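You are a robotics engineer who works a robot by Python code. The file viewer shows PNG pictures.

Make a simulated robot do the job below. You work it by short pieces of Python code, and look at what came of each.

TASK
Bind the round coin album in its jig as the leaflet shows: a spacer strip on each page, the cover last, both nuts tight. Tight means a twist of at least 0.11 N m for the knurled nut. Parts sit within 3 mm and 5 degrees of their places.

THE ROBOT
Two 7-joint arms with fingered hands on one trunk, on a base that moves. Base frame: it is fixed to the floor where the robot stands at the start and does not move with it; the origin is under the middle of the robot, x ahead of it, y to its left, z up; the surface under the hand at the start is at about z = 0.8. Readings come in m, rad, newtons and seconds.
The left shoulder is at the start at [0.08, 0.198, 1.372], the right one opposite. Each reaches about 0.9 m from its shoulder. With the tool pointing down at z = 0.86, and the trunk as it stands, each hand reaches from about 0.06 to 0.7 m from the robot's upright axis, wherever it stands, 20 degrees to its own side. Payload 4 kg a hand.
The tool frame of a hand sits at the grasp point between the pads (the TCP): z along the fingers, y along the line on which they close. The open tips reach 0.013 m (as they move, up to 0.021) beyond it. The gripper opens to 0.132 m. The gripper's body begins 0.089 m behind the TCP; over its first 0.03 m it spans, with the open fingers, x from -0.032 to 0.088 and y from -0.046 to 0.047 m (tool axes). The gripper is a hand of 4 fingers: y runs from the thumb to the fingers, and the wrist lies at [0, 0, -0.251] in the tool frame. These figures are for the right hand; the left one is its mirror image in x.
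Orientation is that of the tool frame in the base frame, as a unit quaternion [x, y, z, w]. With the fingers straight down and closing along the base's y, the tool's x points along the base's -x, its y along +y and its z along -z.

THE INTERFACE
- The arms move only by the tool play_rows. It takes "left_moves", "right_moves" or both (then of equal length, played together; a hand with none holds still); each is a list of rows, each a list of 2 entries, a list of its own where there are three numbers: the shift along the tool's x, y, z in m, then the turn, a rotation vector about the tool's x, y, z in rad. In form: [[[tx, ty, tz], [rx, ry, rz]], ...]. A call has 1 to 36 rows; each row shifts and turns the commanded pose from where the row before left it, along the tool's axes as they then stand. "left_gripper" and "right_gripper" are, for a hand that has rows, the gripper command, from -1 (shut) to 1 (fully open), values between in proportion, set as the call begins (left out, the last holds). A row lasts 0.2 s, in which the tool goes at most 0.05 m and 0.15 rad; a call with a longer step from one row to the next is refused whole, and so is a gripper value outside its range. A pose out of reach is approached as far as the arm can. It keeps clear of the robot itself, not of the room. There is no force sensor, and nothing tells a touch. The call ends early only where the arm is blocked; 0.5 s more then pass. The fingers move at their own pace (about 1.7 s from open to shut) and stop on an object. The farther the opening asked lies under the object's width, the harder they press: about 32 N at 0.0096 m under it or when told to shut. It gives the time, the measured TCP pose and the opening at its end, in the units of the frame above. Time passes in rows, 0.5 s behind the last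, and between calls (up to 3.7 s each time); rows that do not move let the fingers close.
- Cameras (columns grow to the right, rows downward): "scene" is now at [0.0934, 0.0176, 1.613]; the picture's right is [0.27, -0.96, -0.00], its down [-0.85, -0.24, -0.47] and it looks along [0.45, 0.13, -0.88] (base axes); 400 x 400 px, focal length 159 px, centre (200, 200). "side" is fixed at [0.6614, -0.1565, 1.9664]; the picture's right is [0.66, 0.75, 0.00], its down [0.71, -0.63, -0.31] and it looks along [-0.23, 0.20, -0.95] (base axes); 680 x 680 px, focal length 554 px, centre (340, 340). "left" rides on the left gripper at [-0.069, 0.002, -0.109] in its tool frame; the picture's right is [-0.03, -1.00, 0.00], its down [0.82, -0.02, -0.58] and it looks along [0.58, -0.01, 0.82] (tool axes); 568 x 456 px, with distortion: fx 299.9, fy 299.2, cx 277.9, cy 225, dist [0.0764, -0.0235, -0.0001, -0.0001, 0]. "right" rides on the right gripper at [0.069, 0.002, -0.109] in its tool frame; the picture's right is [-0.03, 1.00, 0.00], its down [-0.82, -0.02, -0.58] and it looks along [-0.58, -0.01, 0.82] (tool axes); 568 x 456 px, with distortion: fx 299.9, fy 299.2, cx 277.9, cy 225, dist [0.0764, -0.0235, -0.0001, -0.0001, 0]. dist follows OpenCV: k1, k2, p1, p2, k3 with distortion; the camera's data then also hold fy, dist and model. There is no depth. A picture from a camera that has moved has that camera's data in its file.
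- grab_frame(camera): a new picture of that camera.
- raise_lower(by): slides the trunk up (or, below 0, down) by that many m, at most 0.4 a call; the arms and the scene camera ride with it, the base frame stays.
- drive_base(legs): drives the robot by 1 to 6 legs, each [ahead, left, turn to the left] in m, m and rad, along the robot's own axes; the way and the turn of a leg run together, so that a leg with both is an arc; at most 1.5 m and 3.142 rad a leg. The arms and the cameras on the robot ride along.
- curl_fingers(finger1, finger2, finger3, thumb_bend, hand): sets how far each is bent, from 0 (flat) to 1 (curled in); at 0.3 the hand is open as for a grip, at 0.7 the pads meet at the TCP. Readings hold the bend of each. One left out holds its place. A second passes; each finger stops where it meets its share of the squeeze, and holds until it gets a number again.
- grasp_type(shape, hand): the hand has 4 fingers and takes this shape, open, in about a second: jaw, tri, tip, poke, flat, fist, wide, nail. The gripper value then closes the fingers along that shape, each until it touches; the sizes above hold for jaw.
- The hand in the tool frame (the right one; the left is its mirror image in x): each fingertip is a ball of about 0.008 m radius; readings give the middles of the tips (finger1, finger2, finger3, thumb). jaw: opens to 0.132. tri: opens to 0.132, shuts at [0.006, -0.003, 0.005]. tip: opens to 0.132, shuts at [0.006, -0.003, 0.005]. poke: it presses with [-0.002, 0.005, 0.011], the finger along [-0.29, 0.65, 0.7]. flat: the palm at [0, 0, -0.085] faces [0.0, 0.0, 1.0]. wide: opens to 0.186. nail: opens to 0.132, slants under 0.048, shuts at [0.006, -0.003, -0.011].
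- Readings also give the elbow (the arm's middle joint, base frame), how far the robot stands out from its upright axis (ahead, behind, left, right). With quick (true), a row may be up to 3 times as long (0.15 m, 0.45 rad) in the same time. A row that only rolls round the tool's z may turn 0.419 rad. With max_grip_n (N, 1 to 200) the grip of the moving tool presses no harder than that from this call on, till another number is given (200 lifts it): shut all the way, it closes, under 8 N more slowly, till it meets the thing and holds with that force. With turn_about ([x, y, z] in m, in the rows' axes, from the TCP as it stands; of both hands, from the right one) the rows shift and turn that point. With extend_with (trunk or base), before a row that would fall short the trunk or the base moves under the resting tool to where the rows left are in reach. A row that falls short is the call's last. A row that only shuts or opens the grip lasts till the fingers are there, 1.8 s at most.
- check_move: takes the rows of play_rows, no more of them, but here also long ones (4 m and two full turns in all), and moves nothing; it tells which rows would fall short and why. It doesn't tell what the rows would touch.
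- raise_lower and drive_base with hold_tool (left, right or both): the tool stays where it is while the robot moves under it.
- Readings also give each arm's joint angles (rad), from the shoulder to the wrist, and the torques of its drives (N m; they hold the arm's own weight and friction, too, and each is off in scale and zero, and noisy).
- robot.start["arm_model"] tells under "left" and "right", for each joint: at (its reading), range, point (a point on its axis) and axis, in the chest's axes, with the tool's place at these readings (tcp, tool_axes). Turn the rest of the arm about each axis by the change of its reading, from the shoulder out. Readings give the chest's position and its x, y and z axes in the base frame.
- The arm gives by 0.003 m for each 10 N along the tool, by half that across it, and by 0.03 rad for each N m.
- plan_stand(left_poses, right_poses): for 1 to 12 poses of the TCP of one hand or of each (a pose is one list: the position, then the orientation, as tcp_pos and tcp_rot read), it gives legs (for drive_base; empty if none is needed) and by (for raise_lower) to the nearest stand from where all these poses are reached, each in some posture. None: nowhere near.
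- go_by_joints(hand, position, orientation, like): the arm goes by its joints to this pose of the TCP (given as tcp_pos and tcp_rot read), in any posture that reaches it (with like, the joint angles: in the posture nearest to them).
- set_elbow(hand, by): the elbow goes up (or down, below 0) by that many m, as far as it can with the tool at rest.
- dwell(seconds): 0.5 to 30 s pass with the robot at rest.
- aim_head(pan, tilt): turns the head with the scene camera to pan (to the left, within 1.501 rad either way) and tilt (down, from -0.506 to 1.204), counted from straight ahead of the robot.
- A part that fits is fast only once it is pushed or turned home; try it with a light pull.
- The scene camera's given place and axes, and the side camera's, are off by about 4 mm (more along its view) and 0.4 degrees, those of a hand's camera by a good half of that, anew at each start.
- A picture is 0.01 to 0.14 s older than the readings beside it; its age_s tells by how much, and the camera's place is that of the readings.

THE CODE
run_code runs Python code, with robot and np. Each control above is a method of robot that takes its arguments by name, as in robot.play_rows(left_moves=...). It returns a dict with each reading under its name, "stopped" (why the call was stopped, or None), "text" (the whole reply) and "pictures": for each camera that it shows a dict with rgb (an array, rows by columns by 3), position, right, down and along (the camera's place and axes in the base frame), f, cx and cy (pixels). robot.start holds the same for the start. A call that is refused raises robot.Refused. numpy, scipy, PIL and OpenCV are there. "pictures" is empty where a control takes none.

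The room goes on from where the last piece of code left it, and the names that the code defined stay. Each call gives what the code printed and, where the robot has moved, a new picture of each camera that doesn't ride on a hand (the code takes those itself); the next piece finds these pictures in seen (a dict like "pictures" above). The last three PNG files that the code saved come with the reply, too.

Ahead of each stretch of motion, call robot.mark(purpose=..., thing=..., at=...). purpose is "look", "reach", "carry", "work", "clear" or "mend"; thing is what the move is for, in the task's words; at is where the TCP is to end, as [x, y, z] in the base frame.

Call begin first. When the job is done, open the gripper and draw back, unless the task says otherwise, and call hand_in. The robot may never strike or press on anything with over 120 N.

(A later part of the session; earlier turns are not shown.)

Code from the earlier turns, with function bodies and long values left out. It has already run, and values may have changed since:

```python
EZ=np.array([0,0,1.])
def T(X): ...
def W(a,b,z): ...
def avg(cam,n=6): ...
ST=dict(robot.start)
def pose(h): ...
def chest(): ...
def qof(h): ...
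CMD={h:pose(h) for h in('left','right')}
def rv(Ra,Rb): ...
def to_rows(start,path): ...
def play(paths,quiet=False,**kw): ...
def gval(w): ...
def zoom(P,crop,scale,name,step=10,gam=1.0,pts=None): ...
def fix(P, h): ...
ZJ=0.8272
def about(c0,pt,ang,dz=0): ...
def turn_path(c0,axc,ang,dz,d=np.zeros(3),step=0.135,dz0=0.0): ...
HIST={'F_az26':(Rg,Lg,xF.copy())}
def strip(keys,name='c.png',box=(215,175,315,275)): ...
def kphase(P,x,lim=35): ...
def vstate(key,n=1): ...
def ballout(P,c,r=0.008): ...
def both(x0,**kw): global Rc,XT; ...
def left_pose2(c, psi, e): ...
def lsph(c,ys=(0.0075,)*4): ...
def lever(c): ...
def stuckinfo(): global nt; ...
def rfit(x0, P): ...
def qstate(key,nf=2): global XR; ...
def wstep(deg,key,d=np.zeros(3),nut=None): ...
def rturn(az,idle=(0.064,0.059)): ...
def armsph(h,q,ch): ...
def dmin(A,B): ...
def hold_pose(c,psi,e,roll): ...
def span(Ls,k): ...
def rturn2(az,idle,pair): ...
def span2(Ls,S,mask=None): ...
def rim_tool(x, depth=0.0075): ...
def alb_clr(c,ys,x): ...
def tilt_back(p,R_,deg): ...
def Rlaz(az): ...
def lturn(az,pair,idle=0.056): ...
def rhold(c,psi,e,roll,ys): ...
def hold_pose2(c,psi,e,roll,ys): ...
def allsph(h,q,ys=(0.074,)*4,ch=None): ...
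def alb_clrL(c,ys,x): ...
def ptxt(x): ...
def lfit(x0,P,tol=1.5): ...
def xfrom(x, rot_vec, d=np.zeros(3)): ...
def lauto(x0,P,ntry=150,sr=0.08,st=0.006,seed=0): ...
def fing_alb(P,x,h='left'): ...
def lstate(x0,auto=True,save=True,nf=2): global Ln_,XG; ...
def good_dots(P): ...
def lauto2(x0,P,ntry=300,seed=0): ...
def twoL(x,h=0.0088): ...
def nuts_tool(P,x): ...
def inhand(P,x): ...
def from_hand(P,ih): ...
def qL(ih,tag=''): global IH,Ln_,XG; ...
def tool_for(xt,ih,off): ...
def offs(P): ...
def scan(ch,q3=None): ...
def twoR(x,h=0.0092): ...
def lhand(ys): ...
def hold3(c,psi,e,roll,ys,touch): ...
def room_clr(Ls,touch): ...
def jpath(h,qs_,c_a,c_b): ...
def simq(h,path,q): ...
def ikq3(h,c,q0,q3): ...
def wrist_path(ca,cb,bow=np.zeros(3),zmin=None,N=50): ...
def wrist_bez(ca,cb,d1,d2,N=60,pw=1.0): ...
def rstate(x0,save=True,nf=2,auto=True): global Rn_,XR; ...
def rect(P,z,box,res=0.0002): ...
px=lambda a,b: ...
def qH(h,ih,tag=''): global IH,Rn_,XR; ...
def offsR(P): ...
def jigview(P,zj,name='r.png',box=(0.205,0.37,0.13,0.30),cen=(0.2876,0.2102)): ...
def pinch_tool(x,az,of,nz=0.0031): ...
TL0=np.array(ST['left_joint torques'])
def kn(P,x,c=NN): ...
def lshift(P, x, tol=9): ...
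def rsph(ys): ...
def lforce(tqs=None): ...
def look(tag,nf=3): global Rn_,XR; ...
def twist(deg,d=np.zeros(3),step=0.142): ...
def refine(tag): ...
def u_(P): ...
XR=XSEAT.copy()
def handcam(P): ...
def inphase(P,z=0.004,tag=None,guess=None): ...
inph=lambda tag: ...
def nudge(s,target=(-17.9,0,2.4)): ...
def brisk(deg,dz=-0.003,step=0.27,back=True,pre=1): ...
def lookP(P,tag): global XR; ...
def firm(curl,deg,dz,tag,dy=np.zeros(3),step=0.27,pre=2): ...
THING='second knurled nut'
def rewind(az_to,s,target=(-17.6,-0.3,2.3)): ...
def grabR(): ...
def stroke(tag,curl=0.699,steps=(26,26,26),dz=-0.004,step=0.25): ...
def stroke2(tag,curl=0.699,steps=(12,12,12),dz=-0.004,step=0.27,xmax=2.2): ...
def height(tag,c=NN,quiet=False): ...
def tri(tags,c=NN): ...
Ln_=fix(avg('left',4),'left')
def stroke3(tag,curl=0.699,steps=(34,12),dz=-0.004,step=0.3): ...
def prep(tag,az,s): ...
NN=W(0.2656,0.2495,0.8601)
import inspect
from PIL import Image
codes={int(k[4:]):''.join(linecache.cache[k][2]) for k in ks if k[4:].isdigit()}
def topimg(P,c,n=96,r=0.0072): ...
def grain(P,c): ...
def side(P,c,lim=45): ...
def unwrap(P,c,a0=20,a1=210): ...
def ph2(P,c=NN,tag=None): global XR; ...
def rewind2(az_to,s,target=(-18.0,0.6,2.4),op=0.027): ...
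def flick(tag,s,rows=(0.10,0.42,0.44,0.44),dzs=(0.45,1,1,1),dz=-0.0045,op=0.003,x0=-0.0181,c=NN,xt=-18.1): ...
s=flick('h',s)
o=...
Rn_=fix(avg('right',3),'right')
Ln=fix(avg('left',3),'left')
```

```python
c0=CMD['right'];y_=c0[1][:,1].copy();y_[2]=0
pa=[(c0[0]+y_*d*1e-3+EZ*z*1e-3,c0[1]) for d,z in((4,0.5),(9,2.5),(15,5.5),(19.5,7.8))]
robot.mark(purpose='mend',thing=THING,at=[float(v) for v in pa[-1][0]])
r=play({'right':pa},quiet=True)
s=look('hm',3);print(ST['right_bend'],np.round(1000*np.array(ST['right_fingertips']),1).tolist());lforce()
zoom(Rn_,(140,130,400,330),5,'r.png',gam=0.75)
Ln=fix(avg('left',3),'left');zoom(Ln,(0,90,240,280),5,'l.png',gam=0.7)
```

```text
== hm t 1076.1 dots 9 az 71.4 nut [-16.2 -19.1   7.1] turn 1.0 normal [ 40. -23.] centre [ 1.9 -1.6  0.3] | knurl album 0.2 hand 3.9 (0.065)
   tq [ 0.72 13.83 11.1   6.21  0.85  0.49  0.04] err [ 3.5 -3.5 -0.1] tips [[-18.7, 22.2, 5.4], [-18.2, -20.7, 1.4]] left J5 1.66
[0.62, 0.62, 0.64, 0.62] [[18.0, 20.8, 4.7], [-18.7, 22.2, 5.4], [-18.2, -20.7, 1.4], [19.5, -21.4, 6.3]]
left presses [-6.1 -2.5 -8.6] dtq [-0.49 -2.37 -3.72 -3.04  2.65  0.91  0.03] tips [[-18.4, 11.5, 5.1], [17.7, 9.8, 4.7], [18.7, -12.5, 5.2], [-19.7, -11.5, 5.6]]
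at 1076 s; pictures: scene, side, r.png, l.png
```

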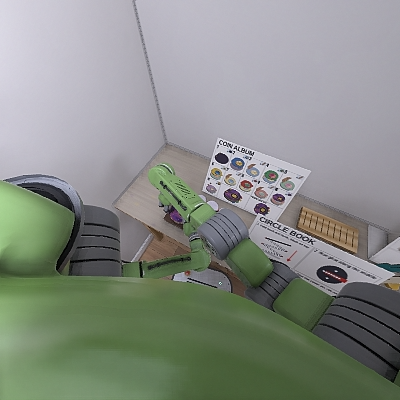

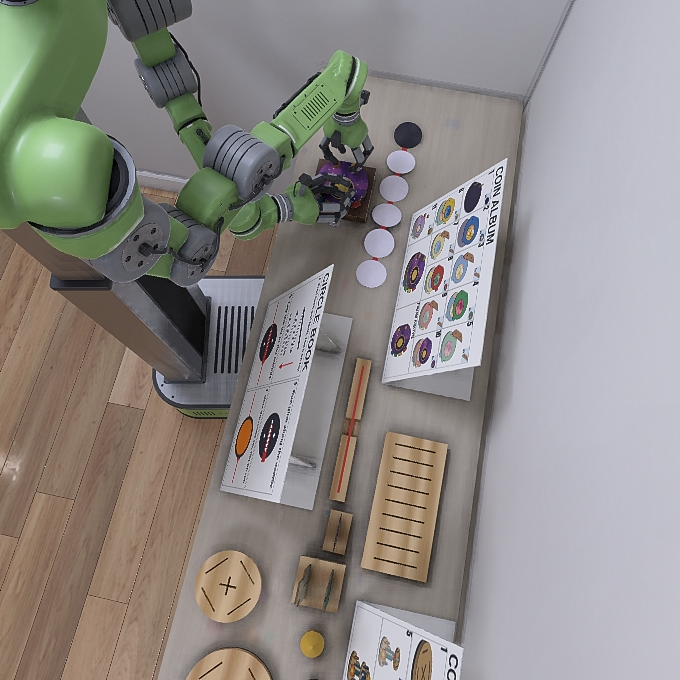

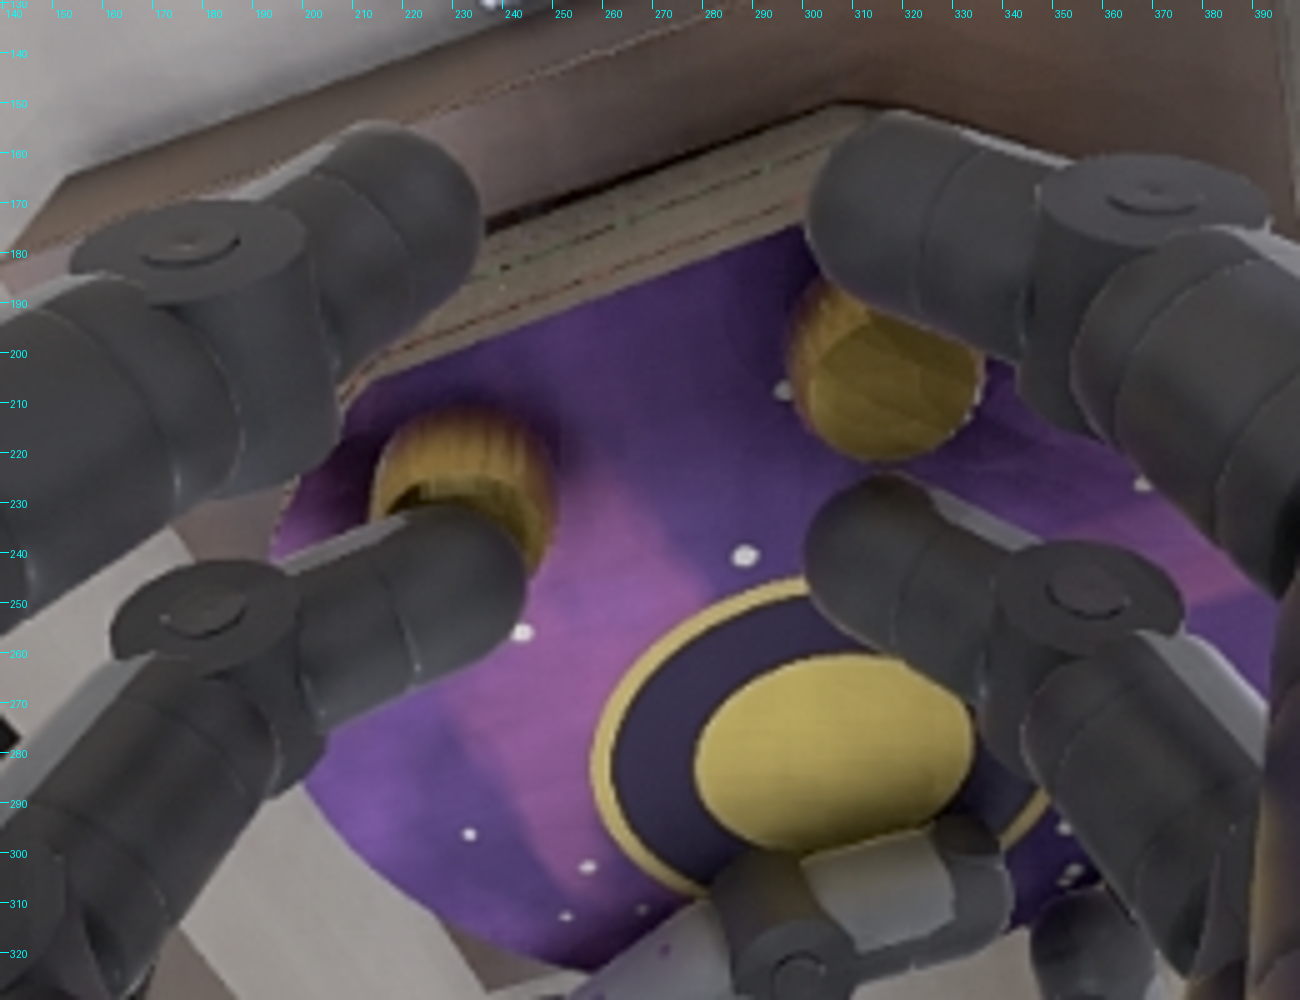

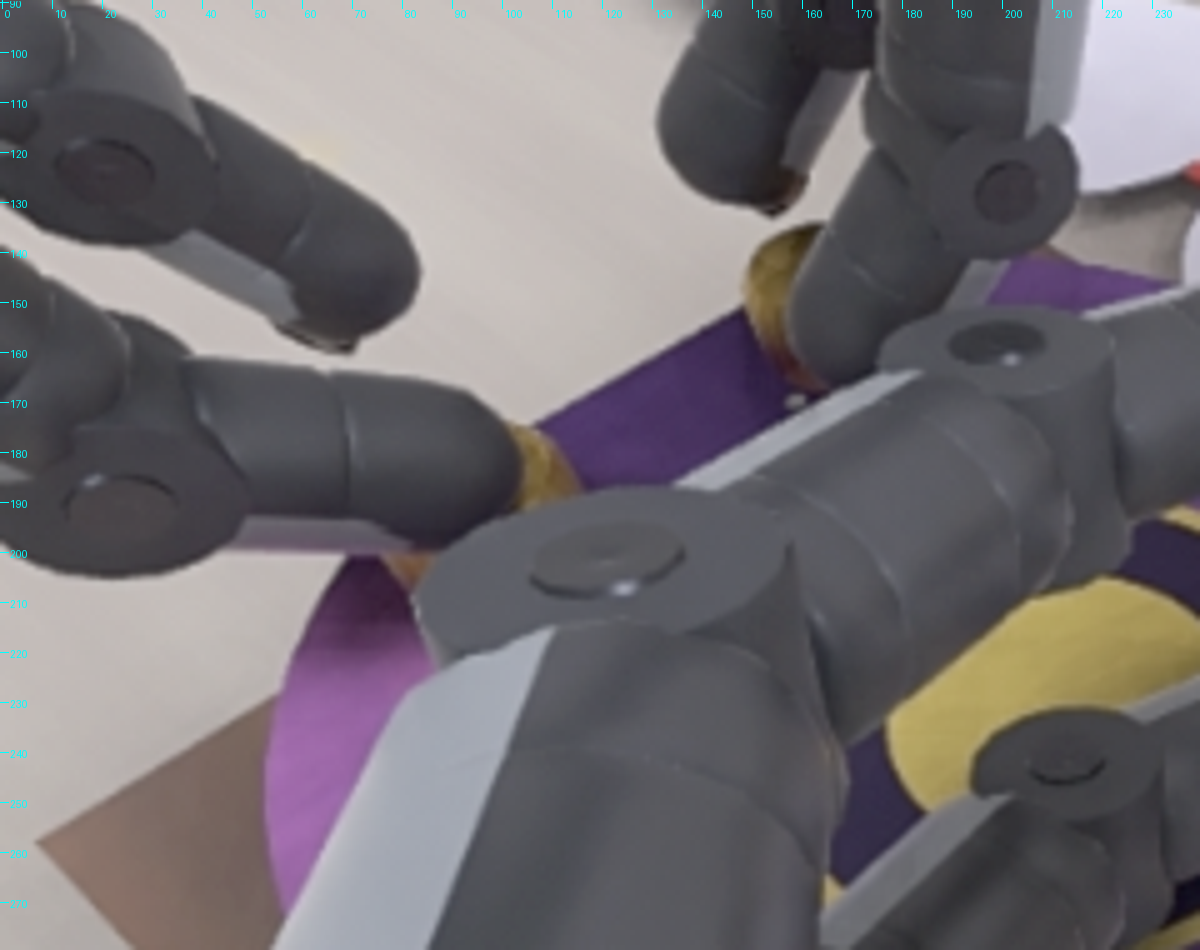

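```python
c0=CMD['right'];y_=c0[1][:,1].copy();y_[2]=0
pa=[(c0[0]+y_*d*1e-3+EZ*z*1e-3,c0[1]) for d,z in((8.5,-1),(15.5,-2),(19,-2.5))]
robot.mark(purpose='mend',thing=THING,at=[float(v) for v in pa[-1][0]])
r=play({'right':pa},quiet=True,right_gripper=gval(0.062))
s=look('hm',3);print(ST['right_bend'],np.round(1000*np.array(ST['right_fingertips']),1).tolist());lforce()
zoom(Rn_,(110,130,400,330),5,'r.png',gam=0.75)
Ln=fix(avg('left',3),'left');zoom(Ln,(0,90,240,280),5,'l.png',gam=0.7)
```

```text
== hm t 1077.2 dots 13 az 70.9 nut [-15.6 -39.2   4.6] turn 1.7 normal [ 40. -26.] centre [1.5 0.6 1.6] | knurl album 13.7 hand 2.8 (0.076)
   tq [ 0.28 12.11 10.16  5.45  1.21  0.67  0.04] err [ 3.  -6.1  0.8] tips [[-17.6, 38.8, 5.2], [-18.1, -38.8, 0.7]] left J5 1.72
[0.51, 0.52, 0.52, 0.51] [[17.9, 39.4, 5.5], [-17.6, 38.8, 5.2], [-18.1, -38.8, 0.7], [18.8, -39.4, 4.0]]
left presses [-4.7 -2.3 -9.6] dtq [-0.28 -2.33 -3.89 -2.88  2.71  0.78  0.06] tips [[-18.4, 11.5, 5.1], [17.7, 9.9, 4.6], [17.6, -12.0, 5.7], [-19.7, -11.5, 5.6]]
at 1077 s; pictures: scene, side, r.png, l.png
```

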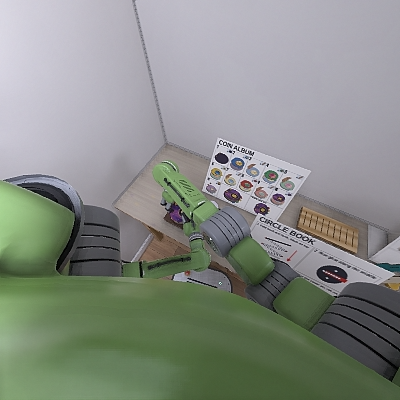

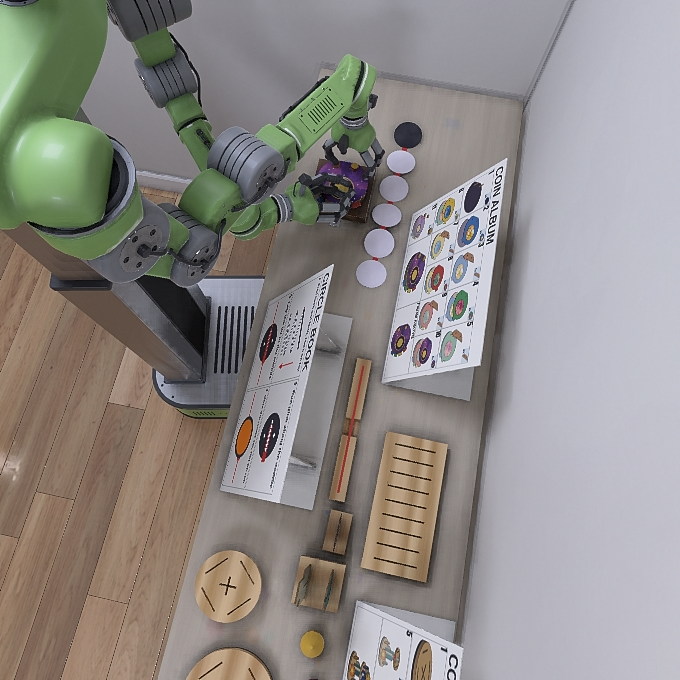

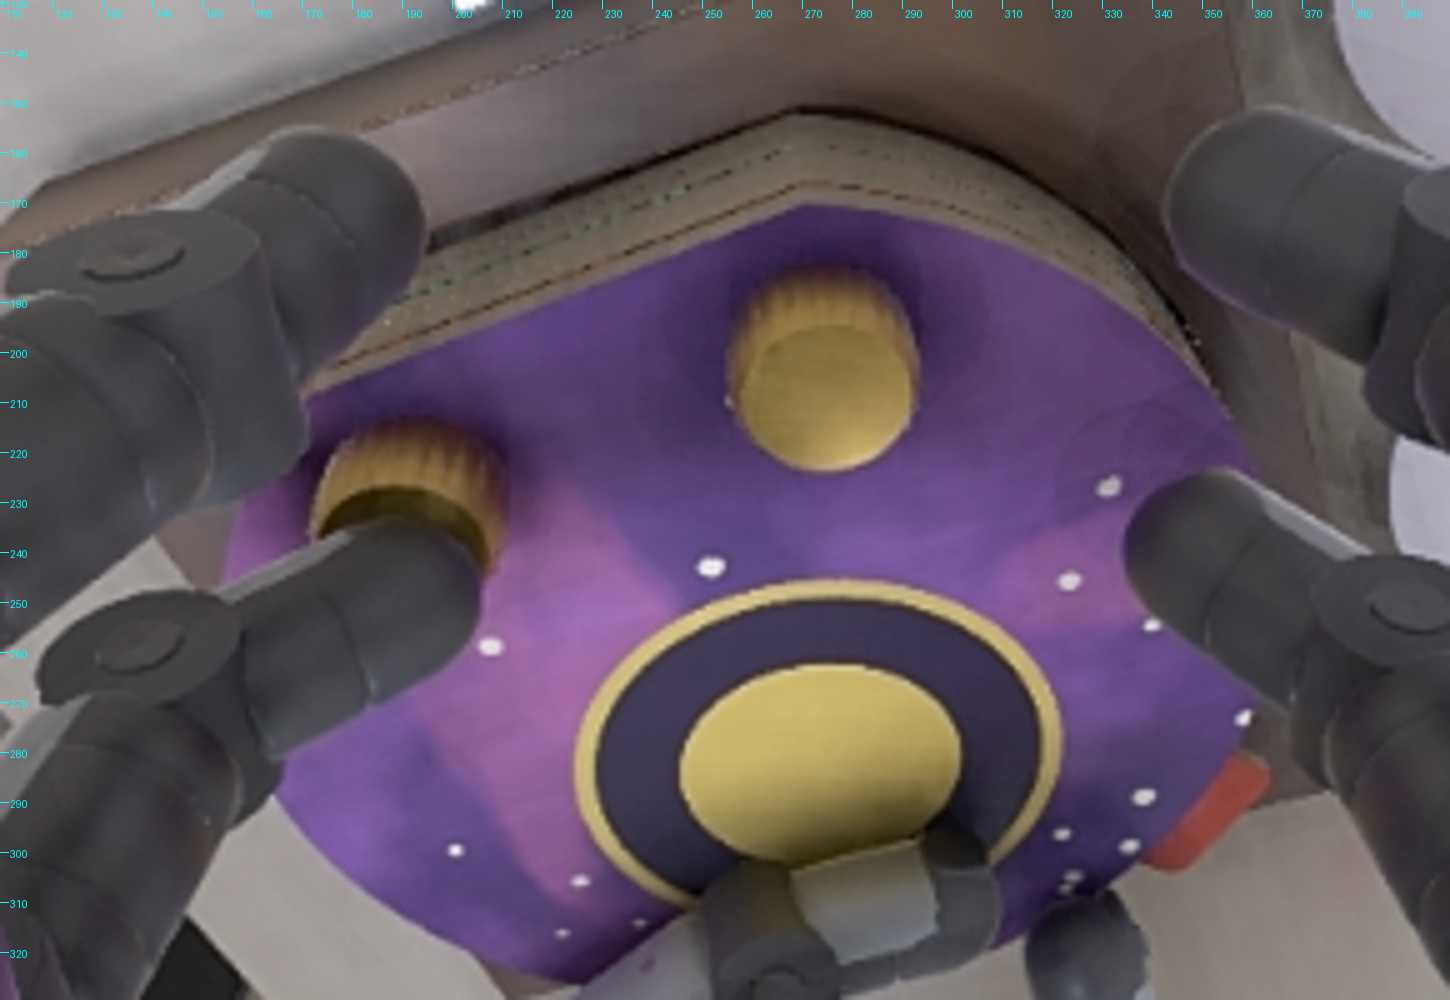

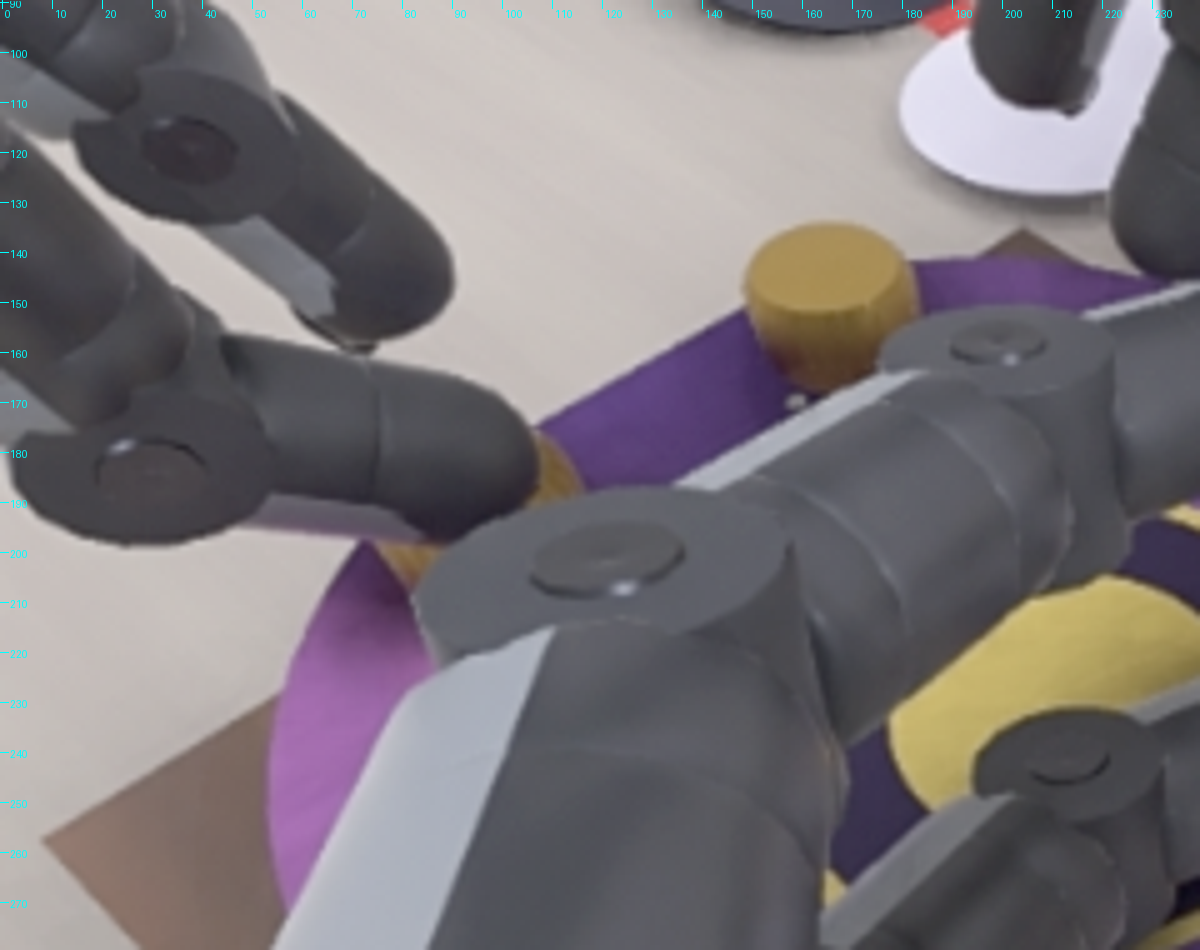

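```python
c0=CMD['right'];y_=c0[1][:,1].copy();y_[2]=0
pa=[(c0[0]+y_*d*1e-3+EZ*z*1e-3,c0[1]) for d,z in((2.5,-0.3),(4.5,-1.0),(5.5,-1.5))]
robot.mark(purpose='mend',thing='coin album in its jig',at=[float(v) for v in pa[-1][0]])
r=play({'right':pa},quiet=True)
s=look('hm',3);print(ST['right_bend'],np.round(1000*np.array(ST['right_fingertips']),1).tolist());lforce()
zoom(Rn_,(110,130,400,330),5,'r.png',gam=0.75)
Ln=fix(avg('left',3),'left');zoom(Ln,(0,90,240,280),5,'l.png',gam=0.7)
```

```text
== hm t 1078.3 dots 12 az 72.5 nut [-15.4 -39.2   4.4] turn -0.1 normal [ 41. -21.] centre [1.7 1.  2.1] | knurl album 0.5 hand 3.0 (0.077)
   tq [ 3.18 12.22  9.15  4.86 -0.07  0.2  -0.03] err [ 1.2 -1.5  1.1] tips [[-17.7, 38.8, 4.9], [-18.2, -40.1, 1.2]] left J5 1.5
[0.51, 0.51, 0.52, 0.51] [[17.9, 39.4, 5.5], [-17.7, 38.8, 4.9], [-18.2, -40.1, 1.2], [18.8, -39.4, 4.0]]
left presses [-5.  -2.4 -8.5] dtq [-0.46 -1.93 -3.56 -2.76  2.49  0.77  0.06] tips [[-18.4, 11.5, 5.1], [17.7, 9.9, 4.6], [17.6, -12.0, 5.7], [-19.7, -11.5, 5.6]]
at 1078 s; pictures: scene, side, r.png, l.png
```

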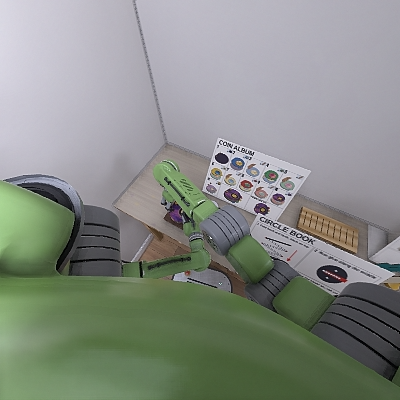

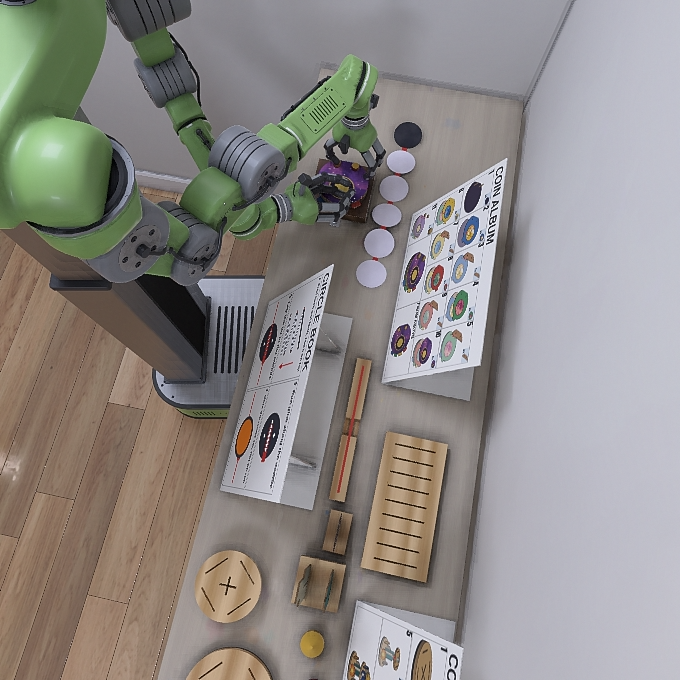

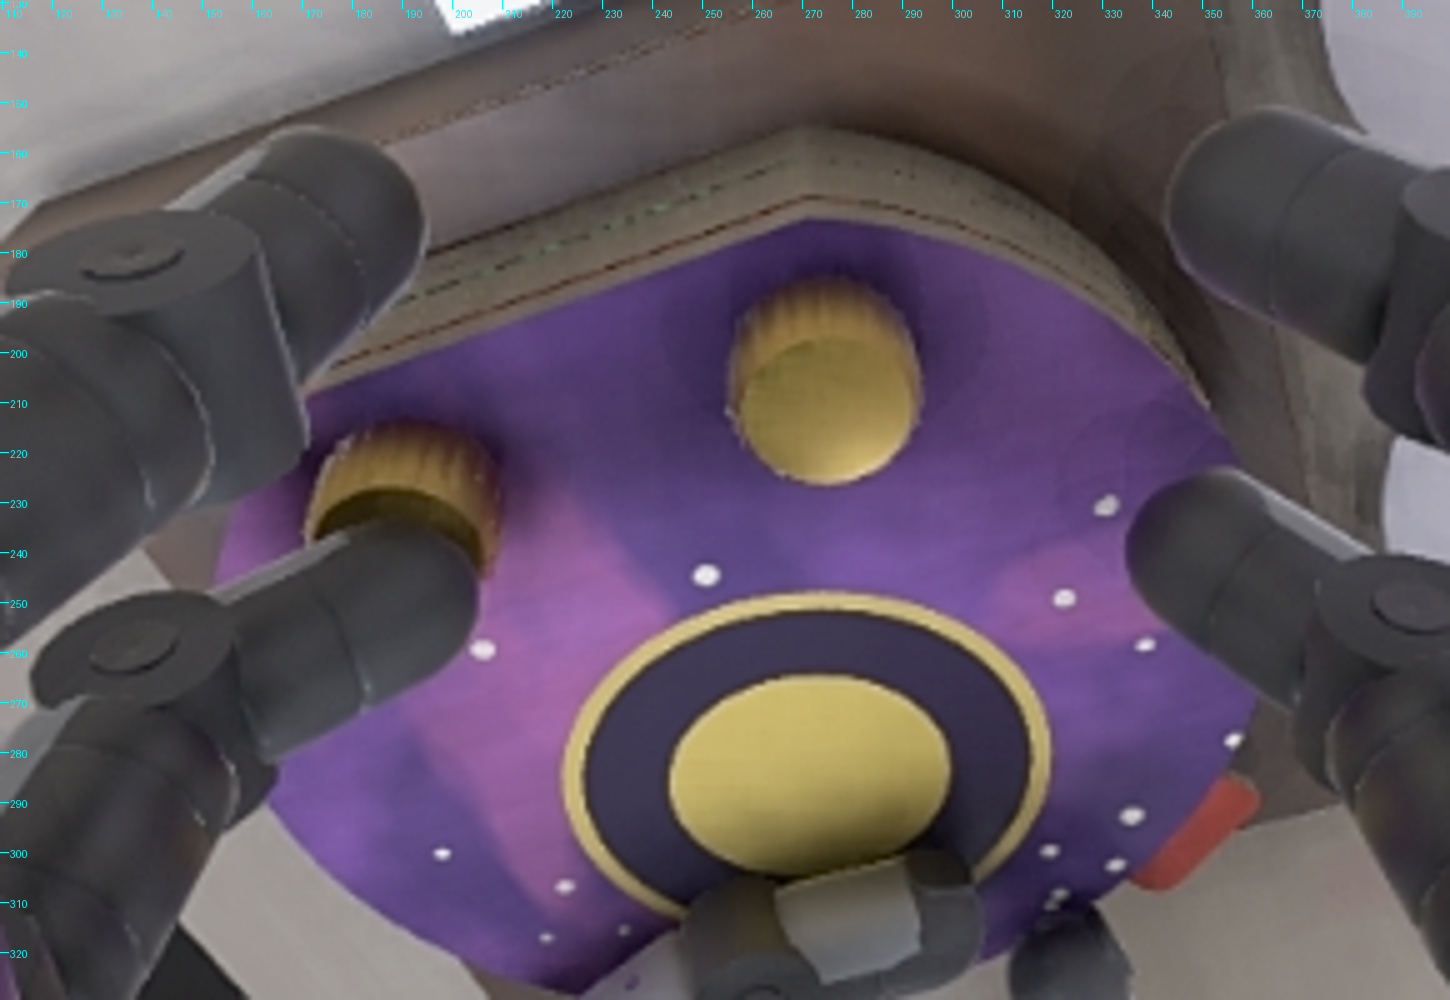

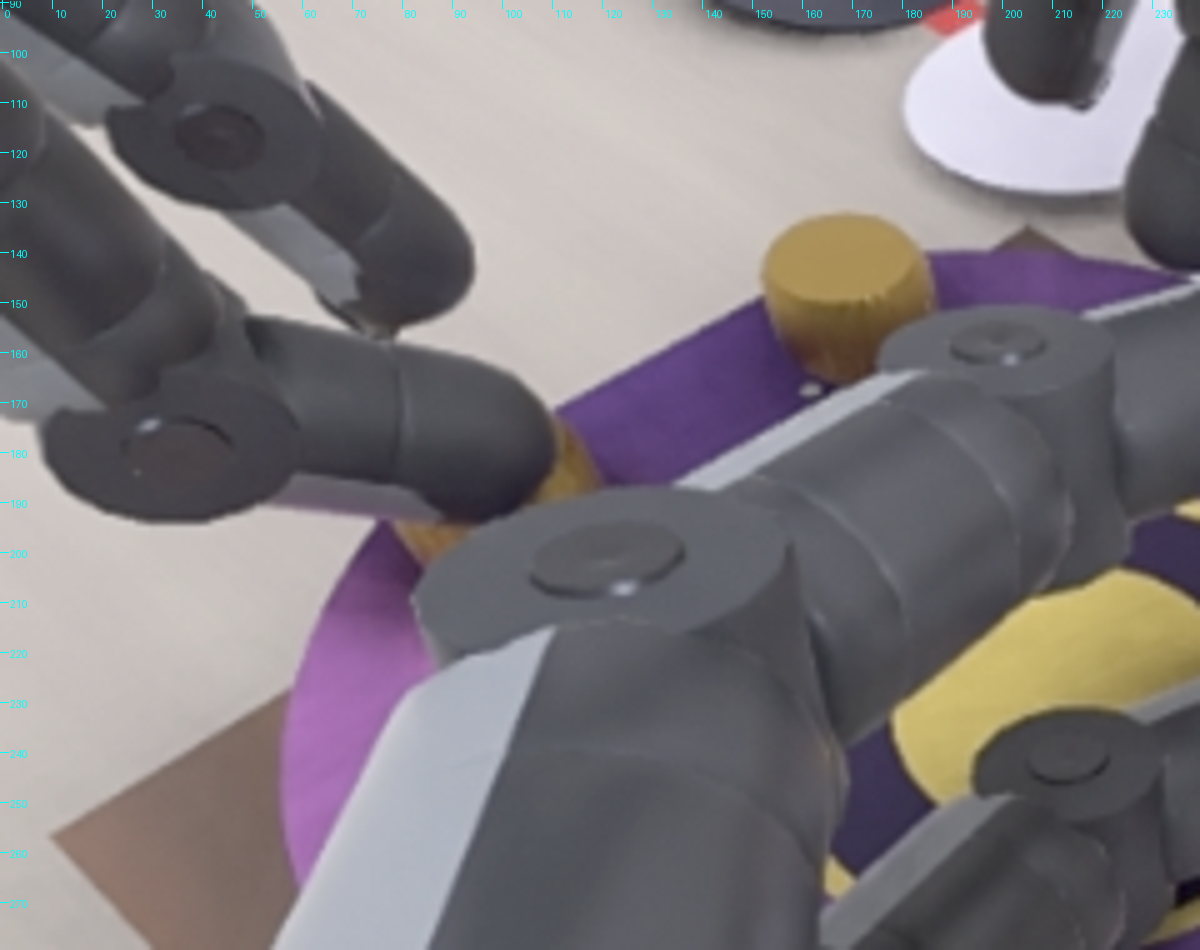

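```python
print('left err',np.round(1000*T(pose('left')[0]-CMD['left'][0]),1),np.round(rv(CMD['left'][1],pose('left')[1]),3),qof('left'),ST['left_joint torques'],TL0,chest()[0])
lstate(XR,auto=True,save=False);Image.fromarray(Ln_['rgb']).resize((1136,912),Image.LANCZOS).save('l.png')
Sd=avg('side',4);zoom(Sd,(200,100,400,260),7,'s.png',step=20,gam=0.8)
print(ZJ,[ (n,globals()[n]) for n in ('ZB','ZF','ZR','ZC','ZT') if n in globals()])
```

```text
left err [-1.2 -0.6  4.9] [-0.002 -0.009 -0.004] [-1.033 -0.995  1.054  1.182  1.349  1.676 -0.216] [-0.07, -2.41, 4.14, 2.36, 1.5, 0.47, 0.05] [ 0.39 -0.48  7.7   5.12 -0.99 -0.3  -0.01] [ 0.0003 -0.0745  1.3424]
matched 4 of 48
dots 6 rms 0.47
centre [0.2777 0.2123 0.8649] normal [ 13. -56.] turn -3.6
tips in album frame (a,b,z,r) [[29.4, -29.1, 28.4, 41.4], [22.2, -40.2, -5.2, 45.9], [37.6, -55.8, -4.3, 67.2], [45.4, -45.6, 30.7, 64.3]] z [0.8912 0.8571 0.8569 0.8923]
centre in tool [ 7.  54.3 11.7] normal in tool [-939.  -53.] hand err [-1.2 -0.6  4.9] tips [[-18.4, 11.5, 5.1], [17.7, 9.9, 4.6], [17.6, -12.0, 5.7], [-19.7, -11.5, 5.6]]
0.8272 [('ZC', 0.8488), ('ZT', 0.808)]
at 1078 s; pictures: l.png, s.png
```

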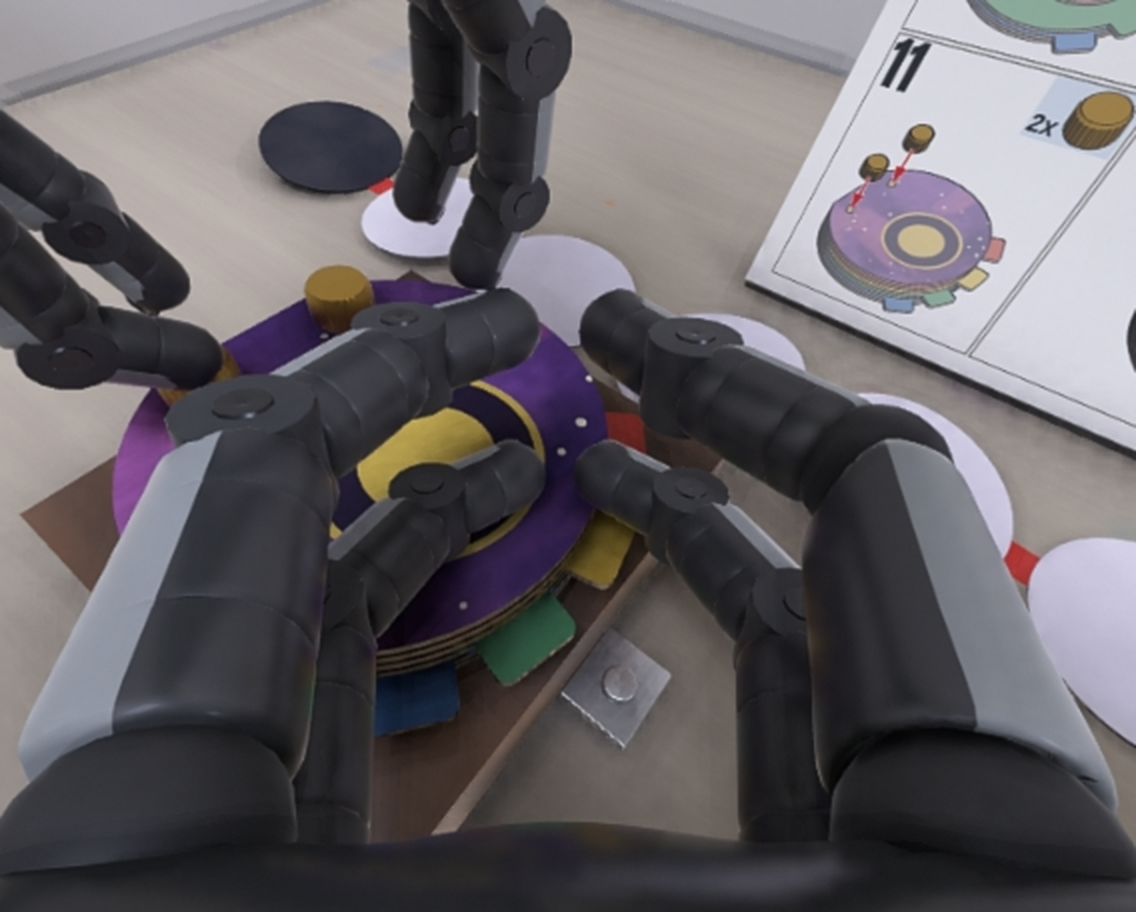

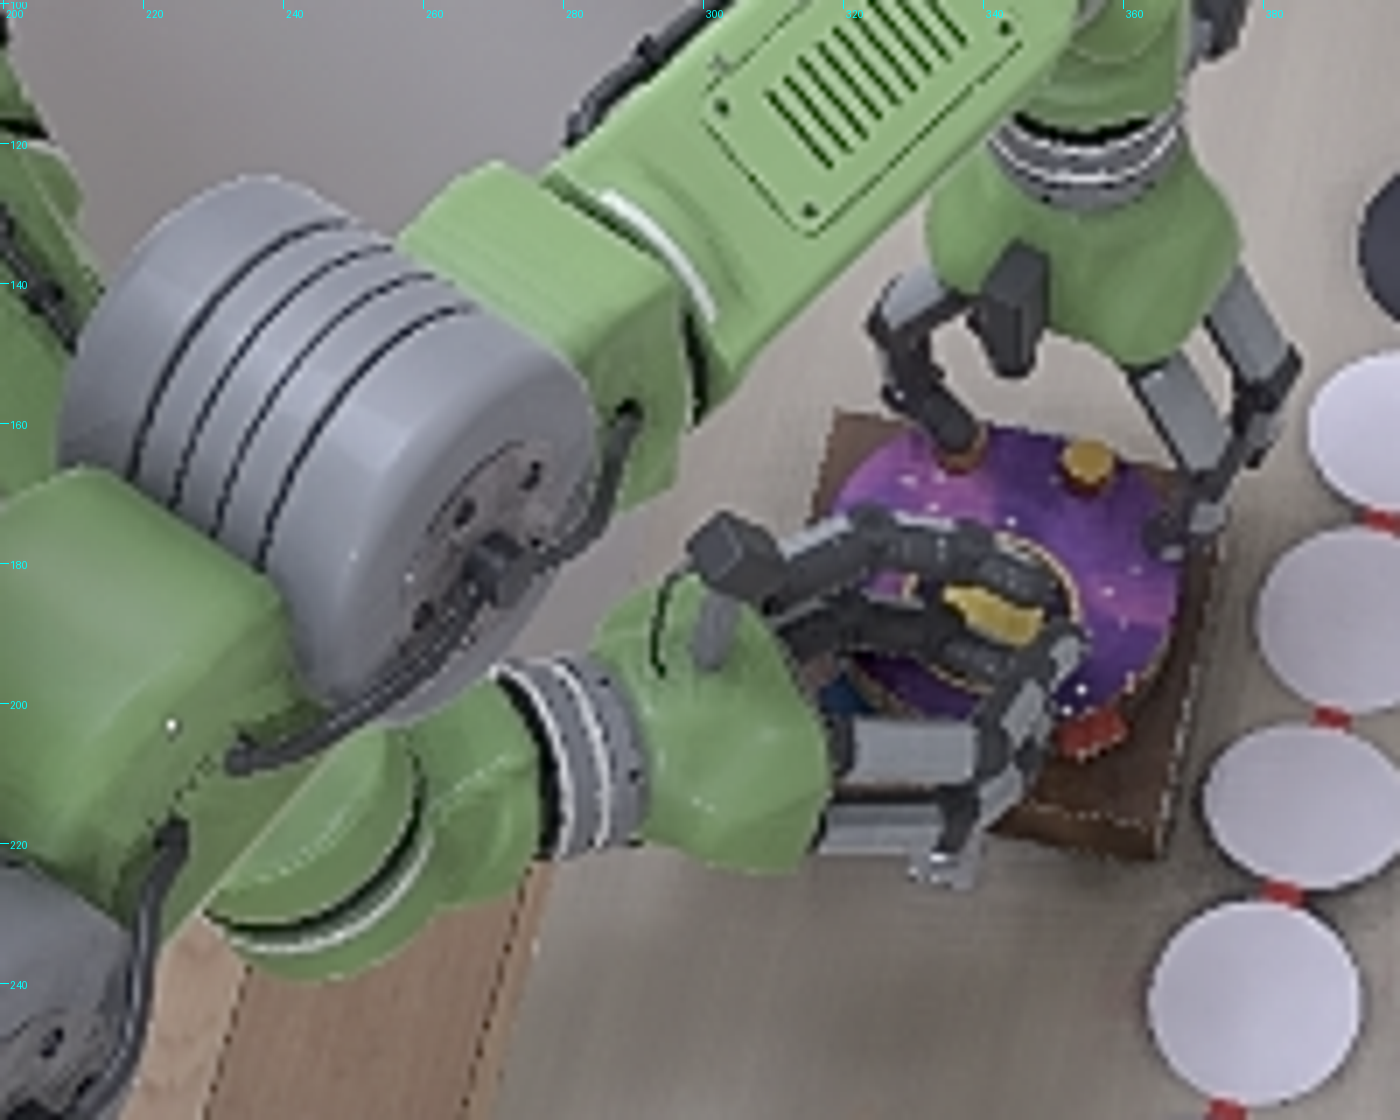

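```python
cr=CMD['right'];cl=CMD['left']
pr=[(cr[0]+W(0.0042,-0.0012,-0.0008)*t,cr[1]) for t in(0.35,0.75,1.0)]
pl=[(cl[0]+W(0.0036,-0.0008,0)*t,cl[1]) for t in(0.35,0.75,1.0)]
robot.mark(purpose='mend',thing='coin album in its jig',at=[float(v) for v in pr[-1][0]])
r=play({'right':pr,'left':pl},quiet=True)
s=look('hm',3);print(ST['right_bend'],np.round(1000*np.array(ST['right_fingertips']),1).tolist());lforce();print('left err',np.round(1000*T(pose('left')[0]-CMD['left'][0]),1))
zoom(Rn_,(110,130,400,330),5,'r.png',gam=0.75)
Ln=fix(avg('left',3),'left');Image.fromarray(Ln['rgb']).resize((1136,912),Image.LANCZOS).save('l.png')
```

```text
== hm t 1079.4 dots 12 az 72.2 nut [-15.4 -40.2   5.4] turn -0.0 normal [ 50. -24.] centre [3.1 1.8 1.5] | knurl album 14.8 hand 2.5 (0.099)
   tq [ 6.27 10.27  7.92  3.48 -1.55 -0.44 -0.14] err [-2.2 -0.1  4.2] tips [[-17.7, 38.8, 4.9], [-17.8, -40.2, 1.8]] left J5 1.19
[0.51, 0.51, 0.52, 0.51] [[17.9, 39.4, 5.5], [-17.7, 38.8, 4.9], [-17.8, -40.2, 1.8], [18.8, -39.4, 4.0]]
left presses [-1.3 -1.7 -8.9] dtq [ 0.01 -1.48 -2.73 -2.28  2.18  0.38  0.09] tips [[-18.4, 11.5, 5.1], [17.7, 11.0, 4.9], [17.6, -12.0, 5.7], [-19.7, -11.5, 5.6]]
left err [-4.3 -1.3  3.4]
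at 1079 s; pictures: scene, side, r.png, l.png
```

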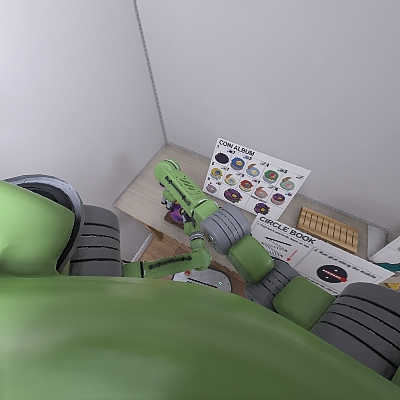

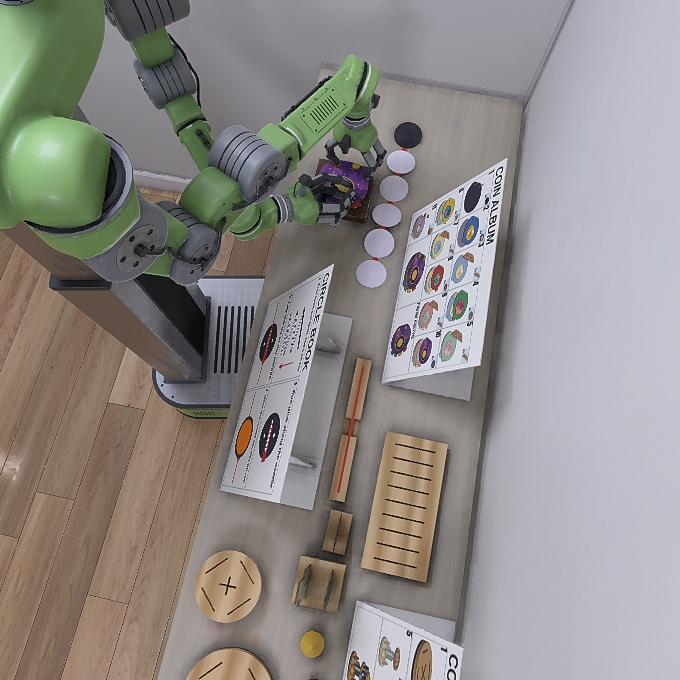

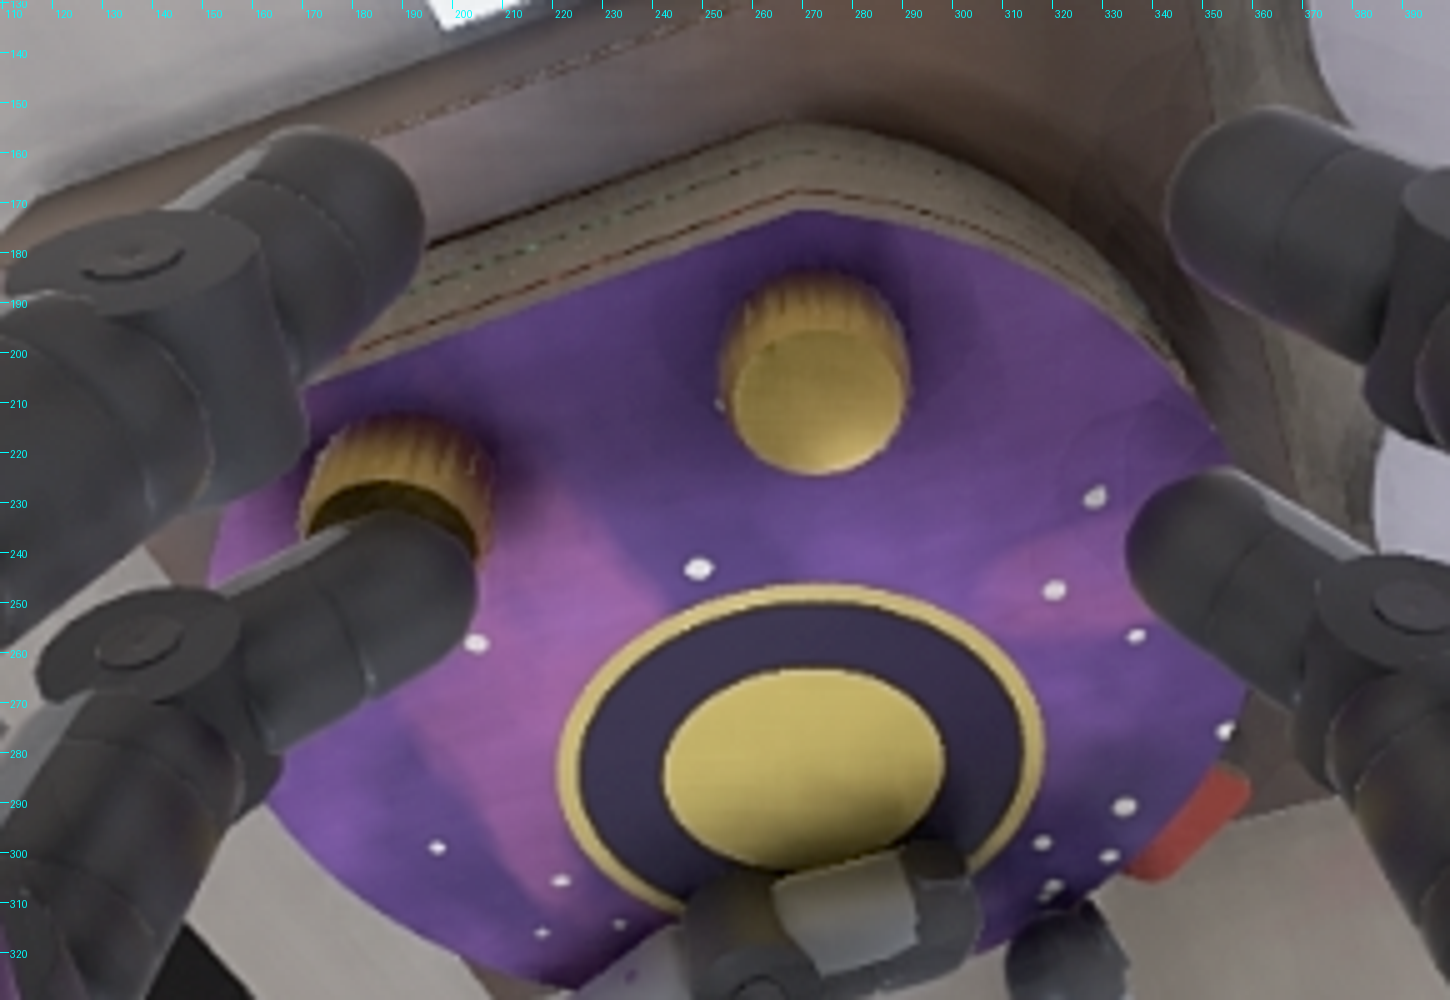

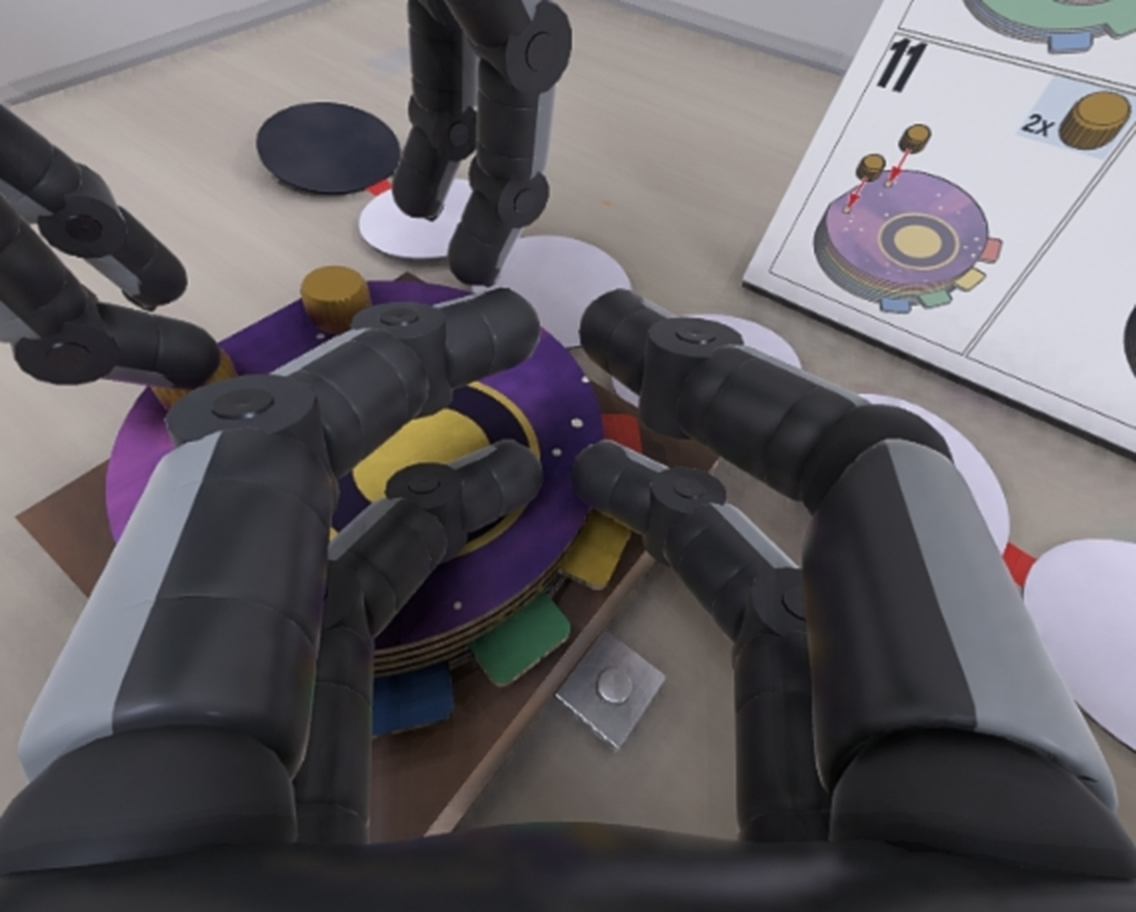

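```python
Rn_=fix(avg('right',5),'right');Image.fromarray(Rn_['rgb']).resize((1136,912),Image.LANCZOS).save('r.png')
Image.fromarray(HIST['eo'][0]['rgb']).resize((1136,912),Image.LANCZOS).save('r0.png')
```

```text
at 1079 s; pictures: r.png, r0.png
```

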